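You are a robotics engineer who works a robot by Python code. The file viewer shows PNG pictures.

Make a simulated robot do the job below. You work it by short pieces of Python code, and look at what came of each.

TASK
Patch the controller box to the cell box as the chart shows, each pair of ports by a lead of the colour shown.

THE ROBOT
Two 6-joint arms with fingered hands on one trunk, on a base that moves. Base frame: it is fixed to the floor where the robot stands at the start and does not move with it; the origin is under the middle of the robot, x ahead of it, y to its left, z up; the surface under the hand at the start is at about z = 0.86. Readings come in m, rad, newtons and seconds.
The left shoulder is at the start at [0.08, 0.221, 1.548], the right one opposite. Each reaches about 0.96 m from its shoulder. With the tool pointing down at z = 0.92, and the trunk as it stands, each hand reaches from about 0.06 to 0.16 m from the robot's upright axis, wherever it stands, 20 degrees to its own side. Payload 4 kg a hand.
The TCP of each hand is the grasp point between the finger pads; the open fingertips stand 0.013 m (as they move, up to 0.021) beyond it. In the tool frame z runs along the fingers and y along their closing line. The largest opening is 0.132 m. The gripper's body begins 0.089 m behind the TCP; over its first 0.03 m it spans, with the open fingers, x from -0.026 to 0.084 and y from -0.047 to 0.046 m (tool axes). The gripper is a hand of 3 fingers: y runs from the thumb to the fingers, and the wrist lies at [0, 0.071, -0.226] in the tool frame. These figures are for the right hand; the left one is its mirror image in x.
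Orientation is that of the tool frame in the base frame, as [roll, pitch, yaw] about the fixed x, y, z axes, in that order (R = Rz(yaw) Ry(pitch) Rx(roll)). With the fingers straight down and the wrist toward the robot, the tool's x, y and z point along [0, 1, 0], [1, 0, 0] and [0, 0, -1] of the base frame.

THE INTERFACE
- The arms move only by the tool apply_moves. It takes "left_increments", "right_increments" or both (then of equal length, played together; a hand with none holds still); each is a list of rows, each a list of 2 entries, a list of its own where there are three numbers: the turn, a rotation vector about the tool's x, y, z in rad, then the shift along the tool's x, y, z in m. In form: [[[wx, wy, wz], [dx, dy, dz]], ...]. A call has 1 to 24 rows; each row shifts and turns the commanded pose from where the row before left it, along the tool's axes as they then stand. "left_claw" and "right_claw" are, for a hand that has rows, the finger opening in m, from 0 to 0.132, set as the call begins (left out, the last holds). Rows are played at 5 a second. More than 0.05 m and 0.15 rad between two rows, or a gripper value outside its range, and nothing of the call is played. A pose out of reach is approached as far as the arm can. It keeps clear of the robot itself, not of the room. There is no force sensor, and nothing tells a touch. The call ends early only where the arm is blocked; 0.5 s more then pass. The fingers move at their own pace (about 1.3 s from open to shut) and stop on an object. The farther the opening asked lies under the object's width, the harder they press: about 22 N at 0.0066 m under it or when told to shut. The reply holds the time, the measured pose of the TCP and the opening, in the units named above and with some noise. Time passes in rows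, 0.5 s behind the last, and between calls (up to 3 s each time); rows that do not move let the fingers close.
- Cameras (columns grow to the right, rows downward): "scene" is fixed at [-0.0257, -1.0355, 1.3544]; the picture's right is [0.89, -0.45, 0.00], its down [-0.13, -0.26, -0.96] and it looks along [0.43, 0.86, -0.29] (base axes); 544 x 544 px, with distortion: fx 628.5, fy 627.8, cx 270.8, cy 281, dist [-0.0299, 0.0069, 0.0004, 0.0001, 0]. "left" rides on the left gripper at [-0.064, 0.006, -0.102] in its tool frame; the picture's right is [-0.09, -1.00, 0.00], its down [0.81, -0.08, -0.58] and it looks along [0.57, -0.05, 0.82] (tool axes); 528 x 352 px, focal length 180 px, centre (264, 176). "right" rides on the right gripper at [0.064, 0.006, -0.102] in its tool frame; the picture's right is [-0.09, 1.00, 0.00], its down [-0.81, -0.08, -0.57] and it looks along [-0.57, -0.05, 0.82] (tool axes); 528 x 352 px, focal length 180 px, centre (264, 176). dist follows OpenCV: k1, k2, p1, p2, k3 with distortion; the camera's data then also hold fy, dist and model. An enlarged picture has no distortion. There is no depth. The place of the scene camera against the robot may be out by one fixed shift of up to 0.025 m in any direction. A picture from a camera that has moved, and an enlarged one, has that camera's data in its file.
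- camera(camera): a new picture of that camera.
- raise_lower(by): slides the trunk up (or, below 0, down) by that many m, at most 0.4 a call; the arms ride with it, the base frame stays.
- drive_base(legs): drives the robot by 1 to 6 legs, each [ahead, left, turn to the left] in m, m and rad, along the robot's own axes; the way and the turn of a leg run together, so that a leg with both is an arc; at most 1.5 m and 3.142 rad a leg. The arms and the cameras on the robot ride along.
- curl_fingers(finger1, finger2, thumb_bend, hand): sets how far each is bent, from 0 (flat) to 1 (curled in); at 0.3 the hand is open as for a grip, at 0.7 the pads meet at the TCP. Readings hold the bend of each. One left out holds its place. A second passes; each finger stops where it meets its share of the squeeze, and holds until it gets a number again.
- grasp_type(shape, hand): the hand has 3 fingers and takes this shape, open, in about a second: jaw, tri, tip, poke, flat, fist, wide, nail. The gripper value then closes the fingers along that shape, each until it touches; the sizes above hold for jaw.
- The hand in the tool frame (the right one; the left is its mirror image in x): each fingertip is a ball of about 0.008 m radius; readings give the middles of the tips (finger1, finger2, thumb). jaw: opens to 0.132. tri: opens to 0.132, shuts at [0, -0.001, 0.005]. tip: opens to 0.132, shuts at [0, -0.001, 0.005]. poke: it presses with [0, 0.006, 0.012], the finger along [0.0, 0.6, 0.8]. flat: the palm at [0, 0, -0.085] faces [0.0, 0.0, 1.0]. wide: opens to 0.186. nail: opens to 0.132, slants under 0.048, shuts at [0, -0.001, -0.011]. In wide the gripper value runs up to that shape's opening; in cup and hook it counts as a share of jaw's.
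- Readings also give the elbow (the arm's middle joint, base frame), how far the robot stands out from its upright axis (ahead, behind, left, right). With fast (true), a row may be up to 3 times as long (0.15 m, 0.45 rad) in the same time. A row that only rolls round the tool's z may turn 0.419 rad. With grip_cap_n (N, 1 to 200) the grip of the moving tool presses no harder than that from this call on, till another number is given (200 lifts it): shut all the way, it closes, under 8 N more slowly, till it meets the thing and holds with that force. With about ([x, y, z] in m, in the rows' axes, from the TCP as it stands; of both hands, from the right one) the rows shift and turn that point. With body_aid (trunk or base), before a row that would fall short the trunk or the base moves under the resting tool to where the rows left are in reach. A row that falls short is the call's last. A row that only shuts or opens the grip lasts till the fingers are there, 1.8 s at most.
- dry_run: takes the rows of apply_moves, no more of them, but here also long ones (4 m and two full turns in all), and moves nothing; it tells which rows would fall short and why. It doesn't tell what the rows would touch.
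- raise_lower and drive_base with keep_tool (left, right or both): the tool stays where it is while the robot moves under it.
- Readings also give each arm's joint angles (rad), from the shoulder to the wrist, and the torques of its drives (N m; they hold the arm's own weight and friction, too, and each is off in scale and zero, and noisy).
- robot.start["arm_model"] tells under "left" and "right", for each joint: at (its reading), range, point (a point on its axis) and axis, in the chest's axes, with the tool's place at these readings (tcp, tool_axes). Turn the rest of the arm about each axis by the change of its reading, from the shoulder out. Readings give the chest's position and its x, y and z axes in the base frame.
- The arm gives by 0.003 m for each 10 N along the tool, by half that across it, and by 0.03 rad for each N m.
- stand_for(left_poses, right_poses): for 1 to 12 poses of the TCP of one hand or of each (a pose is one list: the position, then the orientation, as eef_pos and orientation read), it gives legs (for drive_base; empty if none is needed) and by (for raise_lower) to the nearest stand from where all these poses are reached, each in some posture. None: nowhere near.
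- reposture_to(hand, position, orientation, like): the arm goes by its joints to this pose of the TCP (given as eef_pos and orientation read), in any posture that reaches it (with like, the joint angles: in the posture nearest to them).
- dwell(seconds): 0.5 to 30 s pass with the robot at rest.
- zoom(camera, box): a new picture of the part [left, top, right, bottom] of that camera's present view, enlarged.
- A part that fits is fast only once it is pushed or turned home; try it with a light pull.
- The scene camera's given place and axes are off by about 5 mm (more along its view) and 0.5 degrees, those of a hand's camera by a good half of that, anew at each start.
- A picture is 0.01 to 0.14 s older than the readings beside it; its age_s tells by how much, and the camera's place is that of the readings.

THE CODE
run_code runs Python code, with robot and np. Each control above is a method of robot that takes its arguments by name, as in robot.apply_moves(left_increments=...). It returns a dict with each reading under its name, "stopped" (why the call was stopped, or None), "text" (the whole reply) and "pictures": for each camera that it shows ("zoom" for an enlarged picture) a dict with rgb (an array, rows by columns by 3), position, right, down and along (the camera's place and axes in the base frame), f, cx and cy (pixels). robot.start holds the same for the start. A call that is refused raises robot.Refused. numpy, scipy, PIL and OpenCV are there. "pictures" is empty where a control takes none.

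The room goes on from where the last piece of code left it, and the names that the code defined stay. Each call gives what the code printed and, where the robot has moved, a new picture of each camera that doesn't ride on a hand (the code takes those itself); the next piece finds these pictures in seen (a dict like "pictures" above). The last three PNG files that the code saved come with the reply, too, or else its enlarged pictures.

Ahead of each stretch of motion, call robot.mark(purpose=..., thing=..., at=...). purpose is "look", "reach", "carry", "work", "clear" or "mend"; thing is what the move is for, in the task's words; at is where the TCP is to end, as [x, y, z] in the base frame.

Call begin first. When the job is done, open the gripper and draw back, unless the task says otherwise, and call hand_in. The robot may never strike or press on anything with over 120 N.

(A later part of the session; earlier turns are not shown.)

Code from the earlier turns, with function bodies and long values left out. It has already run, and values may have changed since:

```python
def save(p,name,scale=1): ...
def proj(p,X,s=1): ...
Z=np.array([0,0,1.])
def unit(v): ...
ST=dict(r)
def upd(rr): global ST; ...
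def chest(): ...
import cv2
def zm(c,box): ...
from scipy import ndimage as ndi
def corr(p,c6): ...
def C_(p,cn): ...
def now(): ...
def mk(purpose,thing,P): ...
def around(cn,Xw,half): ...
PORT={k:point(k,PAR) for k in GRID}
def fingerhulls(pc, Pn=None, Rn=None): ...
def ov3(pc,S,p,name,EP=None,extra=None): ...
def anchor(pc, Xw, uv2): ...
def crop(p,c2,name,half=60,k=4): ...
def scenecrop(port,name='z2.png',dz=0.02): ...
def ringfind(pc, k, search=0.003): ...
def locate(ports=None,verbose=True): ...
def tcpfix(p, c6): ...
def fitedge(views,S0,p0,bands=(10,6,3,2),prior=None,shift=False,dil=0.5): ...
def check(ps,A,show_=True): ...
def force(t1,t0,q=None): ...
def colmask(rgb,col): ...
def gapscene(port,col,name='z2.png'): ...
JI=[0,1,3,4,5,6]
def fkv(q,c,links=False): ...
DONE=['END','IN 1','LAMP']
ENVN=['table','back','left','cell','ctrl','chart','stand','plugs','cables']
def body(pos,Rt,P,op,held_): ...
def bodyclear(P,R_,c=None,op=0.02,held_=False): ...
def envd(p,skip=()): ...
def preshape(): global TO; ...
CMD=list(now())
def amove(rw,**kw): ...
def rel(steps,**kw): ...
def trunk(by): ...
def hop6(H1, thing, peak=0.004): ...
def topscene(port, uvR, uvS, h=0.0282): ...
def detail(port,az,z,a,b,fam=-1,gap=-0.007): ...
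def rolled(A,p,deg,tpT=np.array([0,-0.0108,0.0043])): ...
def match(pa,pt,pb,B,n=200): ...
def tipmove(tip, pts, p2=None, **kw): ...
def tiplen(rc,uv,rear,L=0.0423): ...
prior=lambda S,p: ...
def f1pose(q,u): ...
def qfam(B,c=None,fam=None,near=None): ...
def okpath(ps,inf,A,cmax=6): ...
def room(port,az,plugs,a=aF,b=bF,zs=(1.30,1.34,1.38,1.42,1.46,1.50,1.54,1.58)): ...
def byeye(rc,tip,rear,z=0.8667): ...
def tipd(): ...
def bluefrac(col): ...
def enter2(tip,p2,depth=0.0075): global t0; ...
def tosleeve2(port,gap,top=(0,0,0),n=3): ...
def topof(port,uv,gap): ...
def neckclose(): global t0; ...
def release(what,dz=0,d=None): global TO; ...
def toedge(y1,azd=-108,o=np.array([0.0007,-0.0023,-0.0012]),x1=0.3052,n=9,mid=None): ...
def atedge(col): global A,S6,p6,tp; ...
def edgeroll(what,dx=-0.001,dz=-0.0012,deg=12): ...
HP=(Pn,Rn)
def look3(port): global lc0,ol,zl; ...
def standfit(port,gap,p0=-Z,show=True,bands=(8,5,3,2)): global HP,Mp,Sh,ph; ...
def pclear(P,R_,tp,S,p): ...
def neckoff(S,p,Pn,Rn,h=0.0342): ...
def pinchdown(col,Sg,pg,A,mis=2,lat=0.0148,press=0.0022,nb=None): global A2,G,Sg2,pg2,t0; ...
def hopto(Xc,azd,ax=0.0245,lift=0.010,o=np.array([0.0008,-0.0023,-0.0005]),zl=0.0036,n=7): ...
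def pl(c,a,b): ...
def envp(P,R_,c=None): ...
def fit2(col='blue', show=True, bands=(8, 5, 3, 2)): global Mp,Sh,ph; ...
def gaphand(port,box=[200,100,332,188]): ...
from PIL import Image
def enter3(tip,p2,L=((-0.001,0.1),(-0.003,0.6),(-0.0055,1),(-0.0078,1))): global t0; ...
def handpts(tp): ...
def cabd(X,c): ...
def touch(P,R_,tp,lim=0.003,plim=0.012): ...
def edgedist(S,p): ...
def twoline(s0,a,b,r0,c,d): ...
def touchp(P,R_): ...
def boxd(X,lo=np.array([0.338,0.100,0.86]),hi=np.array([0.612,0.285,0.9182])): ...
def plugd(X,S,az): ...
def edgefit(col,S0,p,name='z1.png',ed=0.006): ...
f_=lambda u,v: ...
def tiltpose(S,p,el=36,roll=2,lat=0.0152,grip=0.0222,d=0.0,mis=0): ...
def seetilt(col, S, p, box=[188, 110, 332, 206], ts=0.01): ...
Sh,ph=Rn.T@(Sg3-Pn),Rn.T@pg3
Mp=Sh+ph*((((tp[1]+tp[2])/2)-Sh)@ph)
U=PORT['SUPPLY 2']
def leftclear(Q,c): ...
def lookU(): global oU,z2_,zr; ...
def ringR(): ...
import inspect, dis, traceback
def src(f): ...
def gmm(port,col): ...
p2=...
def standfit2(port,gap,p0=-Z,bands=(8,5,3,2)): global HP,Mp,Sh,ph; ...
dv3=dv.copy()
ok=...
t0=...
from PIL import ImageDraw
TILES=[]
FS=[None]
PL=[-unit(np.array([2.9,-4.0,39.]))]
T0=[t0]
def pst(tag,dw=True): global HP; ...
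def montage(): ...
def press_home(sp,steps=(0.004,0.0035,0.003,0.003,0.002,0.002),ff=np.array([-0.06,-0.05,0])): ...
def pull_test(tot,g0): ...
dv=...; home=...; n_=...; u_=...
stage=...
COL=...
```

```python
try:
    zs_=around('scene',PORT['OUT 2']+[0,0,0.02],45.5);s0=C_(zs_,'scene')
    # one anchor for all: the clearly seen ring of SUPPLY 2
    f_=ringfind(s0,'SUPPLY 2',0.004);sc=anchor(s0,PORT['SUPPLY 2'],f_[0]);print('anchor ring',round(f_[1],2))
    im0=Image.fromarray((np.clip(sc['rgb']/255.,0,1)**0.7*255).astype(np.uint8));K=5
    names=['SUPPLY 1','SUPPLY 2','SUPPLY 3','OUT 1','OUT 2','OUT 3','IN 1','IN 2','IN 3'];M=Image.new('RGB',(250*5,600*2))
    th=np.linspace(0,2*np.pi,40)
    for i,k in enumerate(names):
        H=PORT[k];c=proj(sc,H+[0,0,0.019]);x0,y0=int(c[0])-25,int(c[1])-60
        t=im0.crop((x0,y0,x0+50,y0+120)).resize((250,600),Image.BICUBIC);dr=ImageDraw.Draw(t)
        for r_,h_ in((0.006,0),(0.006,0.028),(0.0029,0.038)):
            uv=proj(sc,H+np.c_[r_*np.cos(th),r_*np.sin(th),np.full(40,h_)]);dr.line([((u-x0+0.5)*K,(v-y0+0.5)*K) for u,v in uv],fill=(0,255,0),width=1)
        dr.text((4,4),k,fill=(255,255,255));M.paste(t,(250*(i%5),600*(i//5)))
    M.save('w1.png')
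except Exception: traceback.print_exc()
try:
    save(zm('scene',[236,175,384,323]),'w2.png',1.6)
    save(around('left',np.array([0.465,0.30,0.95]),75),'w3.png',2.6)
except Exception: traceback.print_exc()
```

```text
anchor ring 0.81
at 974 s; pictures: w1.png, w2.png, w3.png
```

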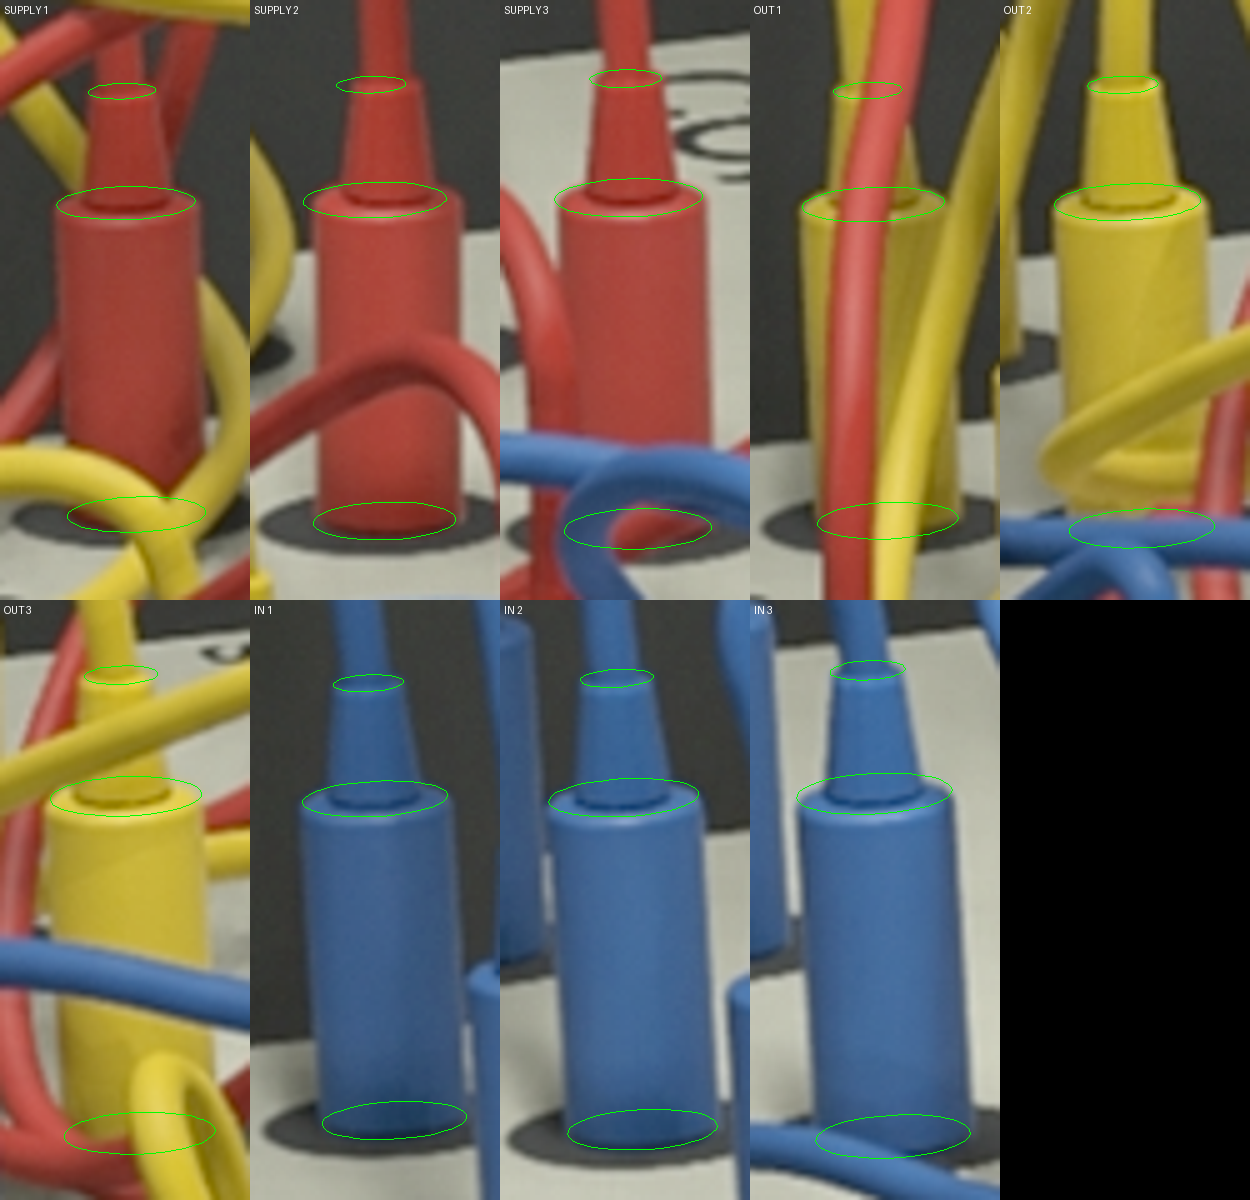

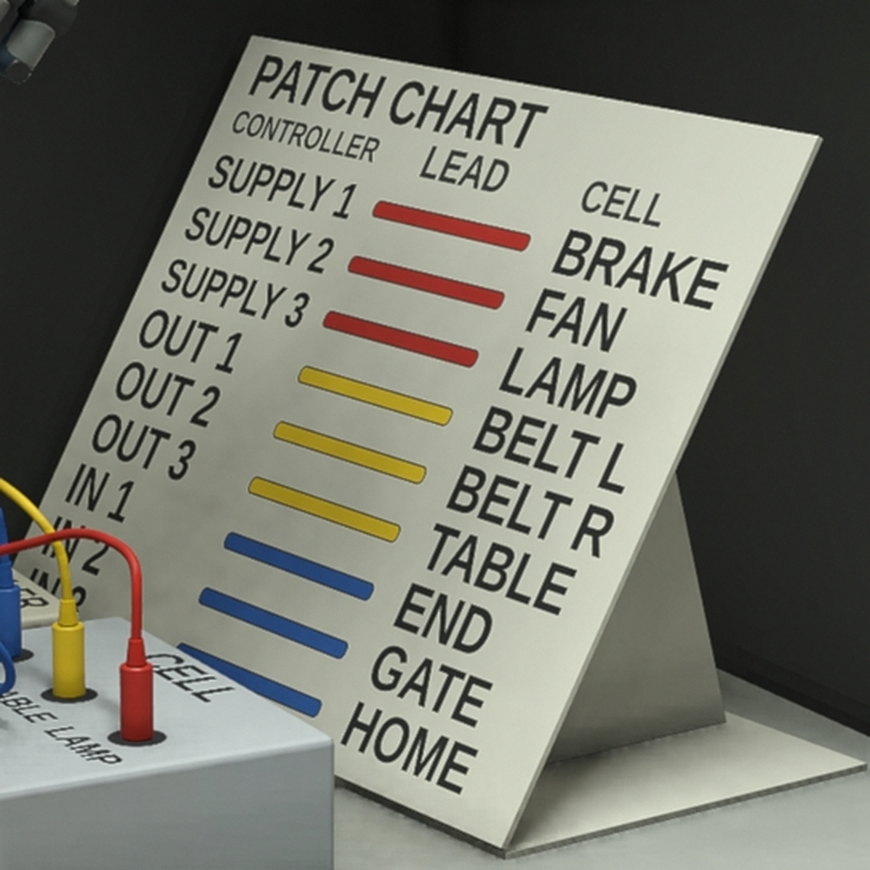

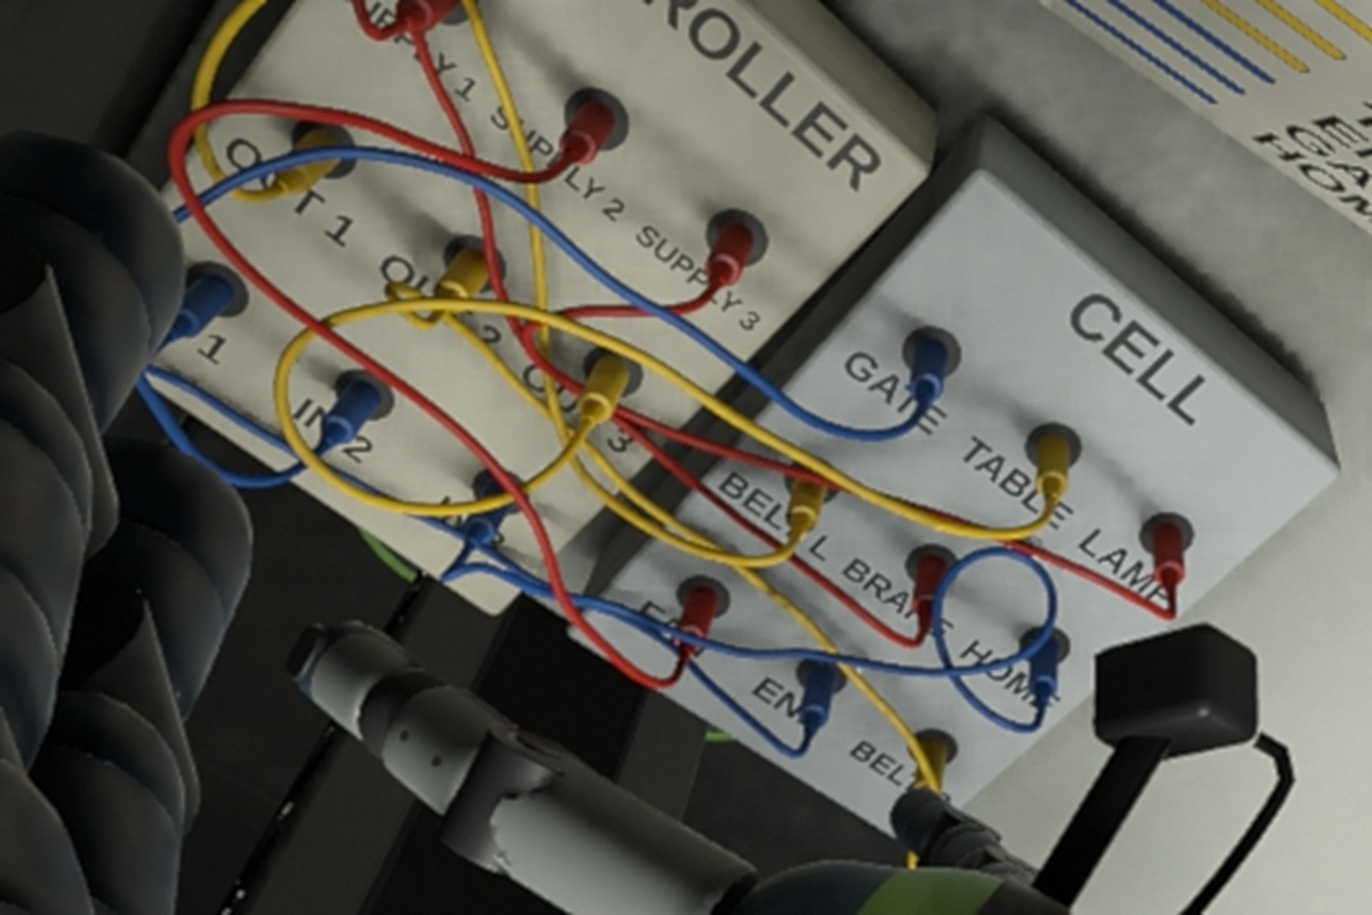

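```python
M=Image.new('RGB',(250*5,600*2));i=0;th=np.linspace(0,2*np.pi,40)
for k,c in COL.items():
    try:
        H=PORT[k];zs_=around('scene',H+[0,0,0.02],45.5);sc=C_(zs_,'scene');f_=ringfind(sc,k,0.004)
        if f_ and f_[1]>0.7: sc=anchor(sc,H,f_[0])
        v=sc['position']-H;v=unit([v[0],v[1],0]);w=np.cross(Z,v);Mk=cv2.GaussianBlur(colmask(sc['rgb'],c).astype(np.float32),(0,0),0.6)
        xs=np.arange(-0.010,0.01001,0.00005);pts=[]
        for h in np.arange(0.002,0.0265,0.0005):
            uv=proj(sc,H+Z*h+np.outer(xs,w));s=ndi.map_coordinates(Mk,[uv[:,1],uv[:,0]],order=1);m=len(xs)//2
            hi=np.median(s[m-60:m+60]);on=s>(hi+min(s[:10].mean(),s[-10:].mean()))/2
            if not on[m] or on[:m].all() or on[m:].all(): continue
            a=m-np.argmin(on[:m+1][::-1]);b=m+np.argmin(on[m:])
            if 0.0113<xs[b]-xs[a]<0.0132: pts.append((h,(xs[a]+xs[b])/2))
        pts=np.array(pts)
        if len(pts)>8 and np.ptp(pts[:,0])>0.012:
            from scipy.stats import theilslopes
            sl,ic=theilslopes(pts[:,1],pts[:,0])[:2];print('%-9s lean %.1f deg foot %.2f mm rows %d'%(k,np.degrees(sl),ic*1e3,len(pts)))
        else: print('%-9s too hidden'%k,len(pts))
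        if H[1]<0.3 or k=='SUPPLY 2':
            im0=Image.fromarray((np.clip(sc['rgb']/255.,0,1)**0.7*255).astype(np.uint8));cc=proj(sc,H+[0,0,0.019]);x0,y0=int(cc[0])-25,int(cc[1])-60
            t=im0.crop((x0,y0,x0+50,y0+120)).resize((250,600),Image.BICUBIC);dr=ImageDraw.Draw(t)
            for r_,h_ in((0.006,0),(0.006,0.028),(0.0029,0.038)):
                uv=proj(sc,H+np.c_[r_*np.cos(th),r_*np.sin(th),np.full(40,h_)]);dr.line([((u-x0+0.5)*5,(vv-y0+0.5)*5) for u,vv in uv],fill=(0,255,0),width=1)
            dr.text((4,4),k,fill=(255,255,255));M.paste(t,(250*(i%5),600*(i//5)));i+=1
    except Exception as e: print(k,'fail',e)
gapscene('SUPPLY 2','red','w2.png');M.save('w1.png')
```

```text
SUPPLY 1  lean 0.0 deg foot -0.08 mm rows 22
SUPPLY 2  lean 1.1 deg foot 0.43 mm rows 31
SUPPLY 3  too hidden 8
BRAKE     lean 0.0 deg foot -0.03 mm rows 49
FAN       lean 0.3 deg foot 0.00 mm rows 36
LAMP      lean -0.0 deg foot 0.05 mm rows 49
OUT 1     too hidden 14
OUT 2     lean -0.0 deg foot 0.09 mm rows 25
OUT 3     lean -1.0 deg foot -0.05 mm rows 14
BELT L    lean -0.3 deg foot -0.09 mm rows 36
BELT R    lean -0.3 deg foot 0.17 mm rows 49
TABLE     lean 0.0 deg foot 0.05 mm rows 49
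IN 1      lean -0.4 deg foot -0.02 mm rows 39
IN 2      lean -0.5 deg foot 0.09 mm rows 44
IN 3      lean -0.3 deg foot 0.07 mm rows 49
END       lean 0.0 deg foot 0.22 mm rows 44
GATE      lean 0.2 deg foot 0.10 mm rows 38
HOME      lean -0.2 deg foot -0.05 mm rows 49
gap by scene [0.3, 0.2, 0.1] ring 0.79
at 974 s; pictures: w2.png, w1.png
```

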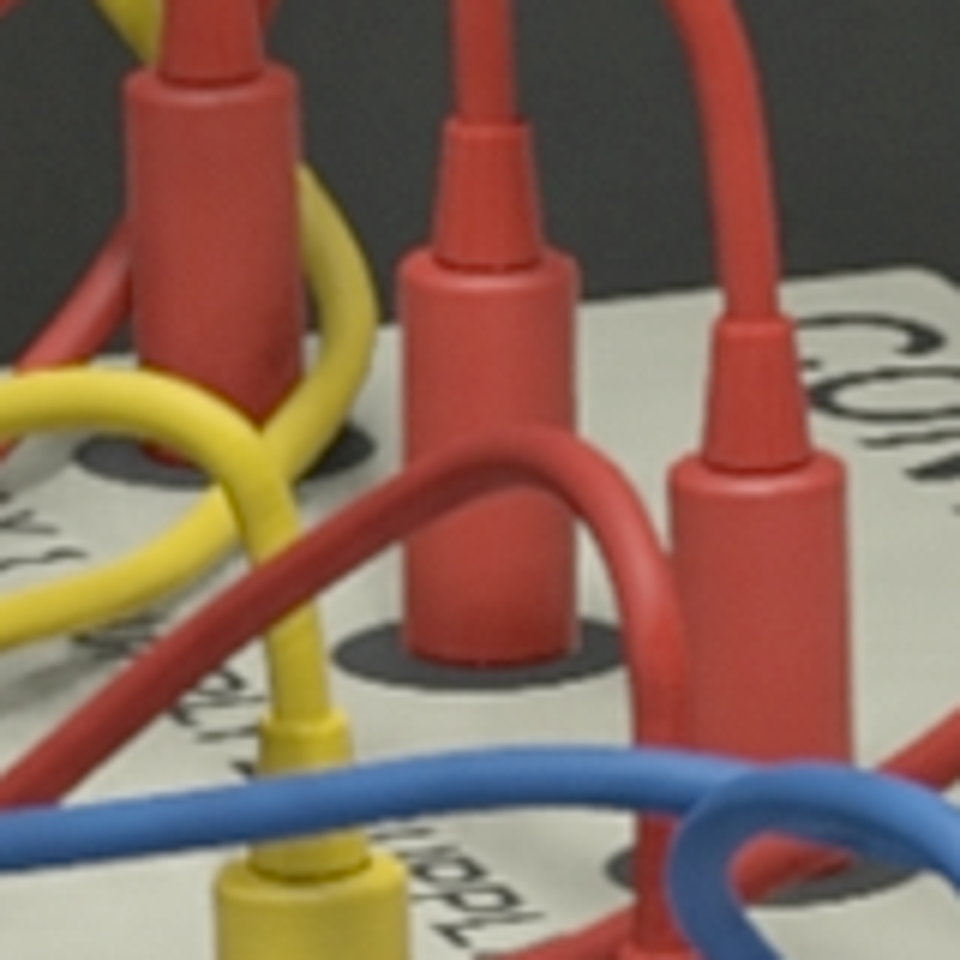

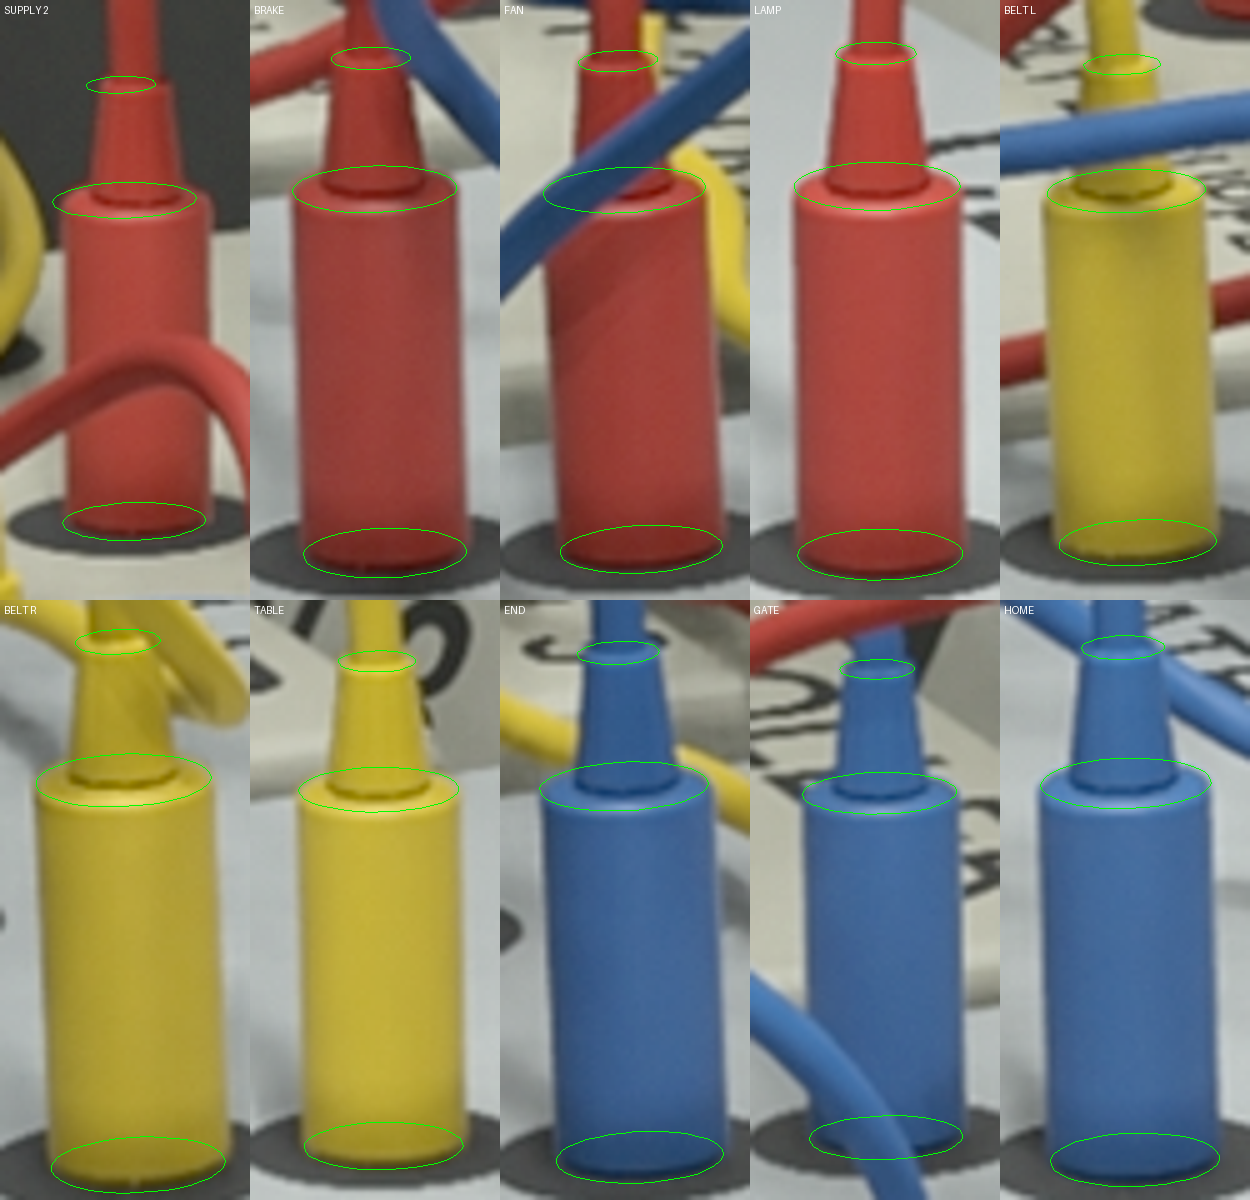

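Request:
hand_in()

```text
Handed in.
```

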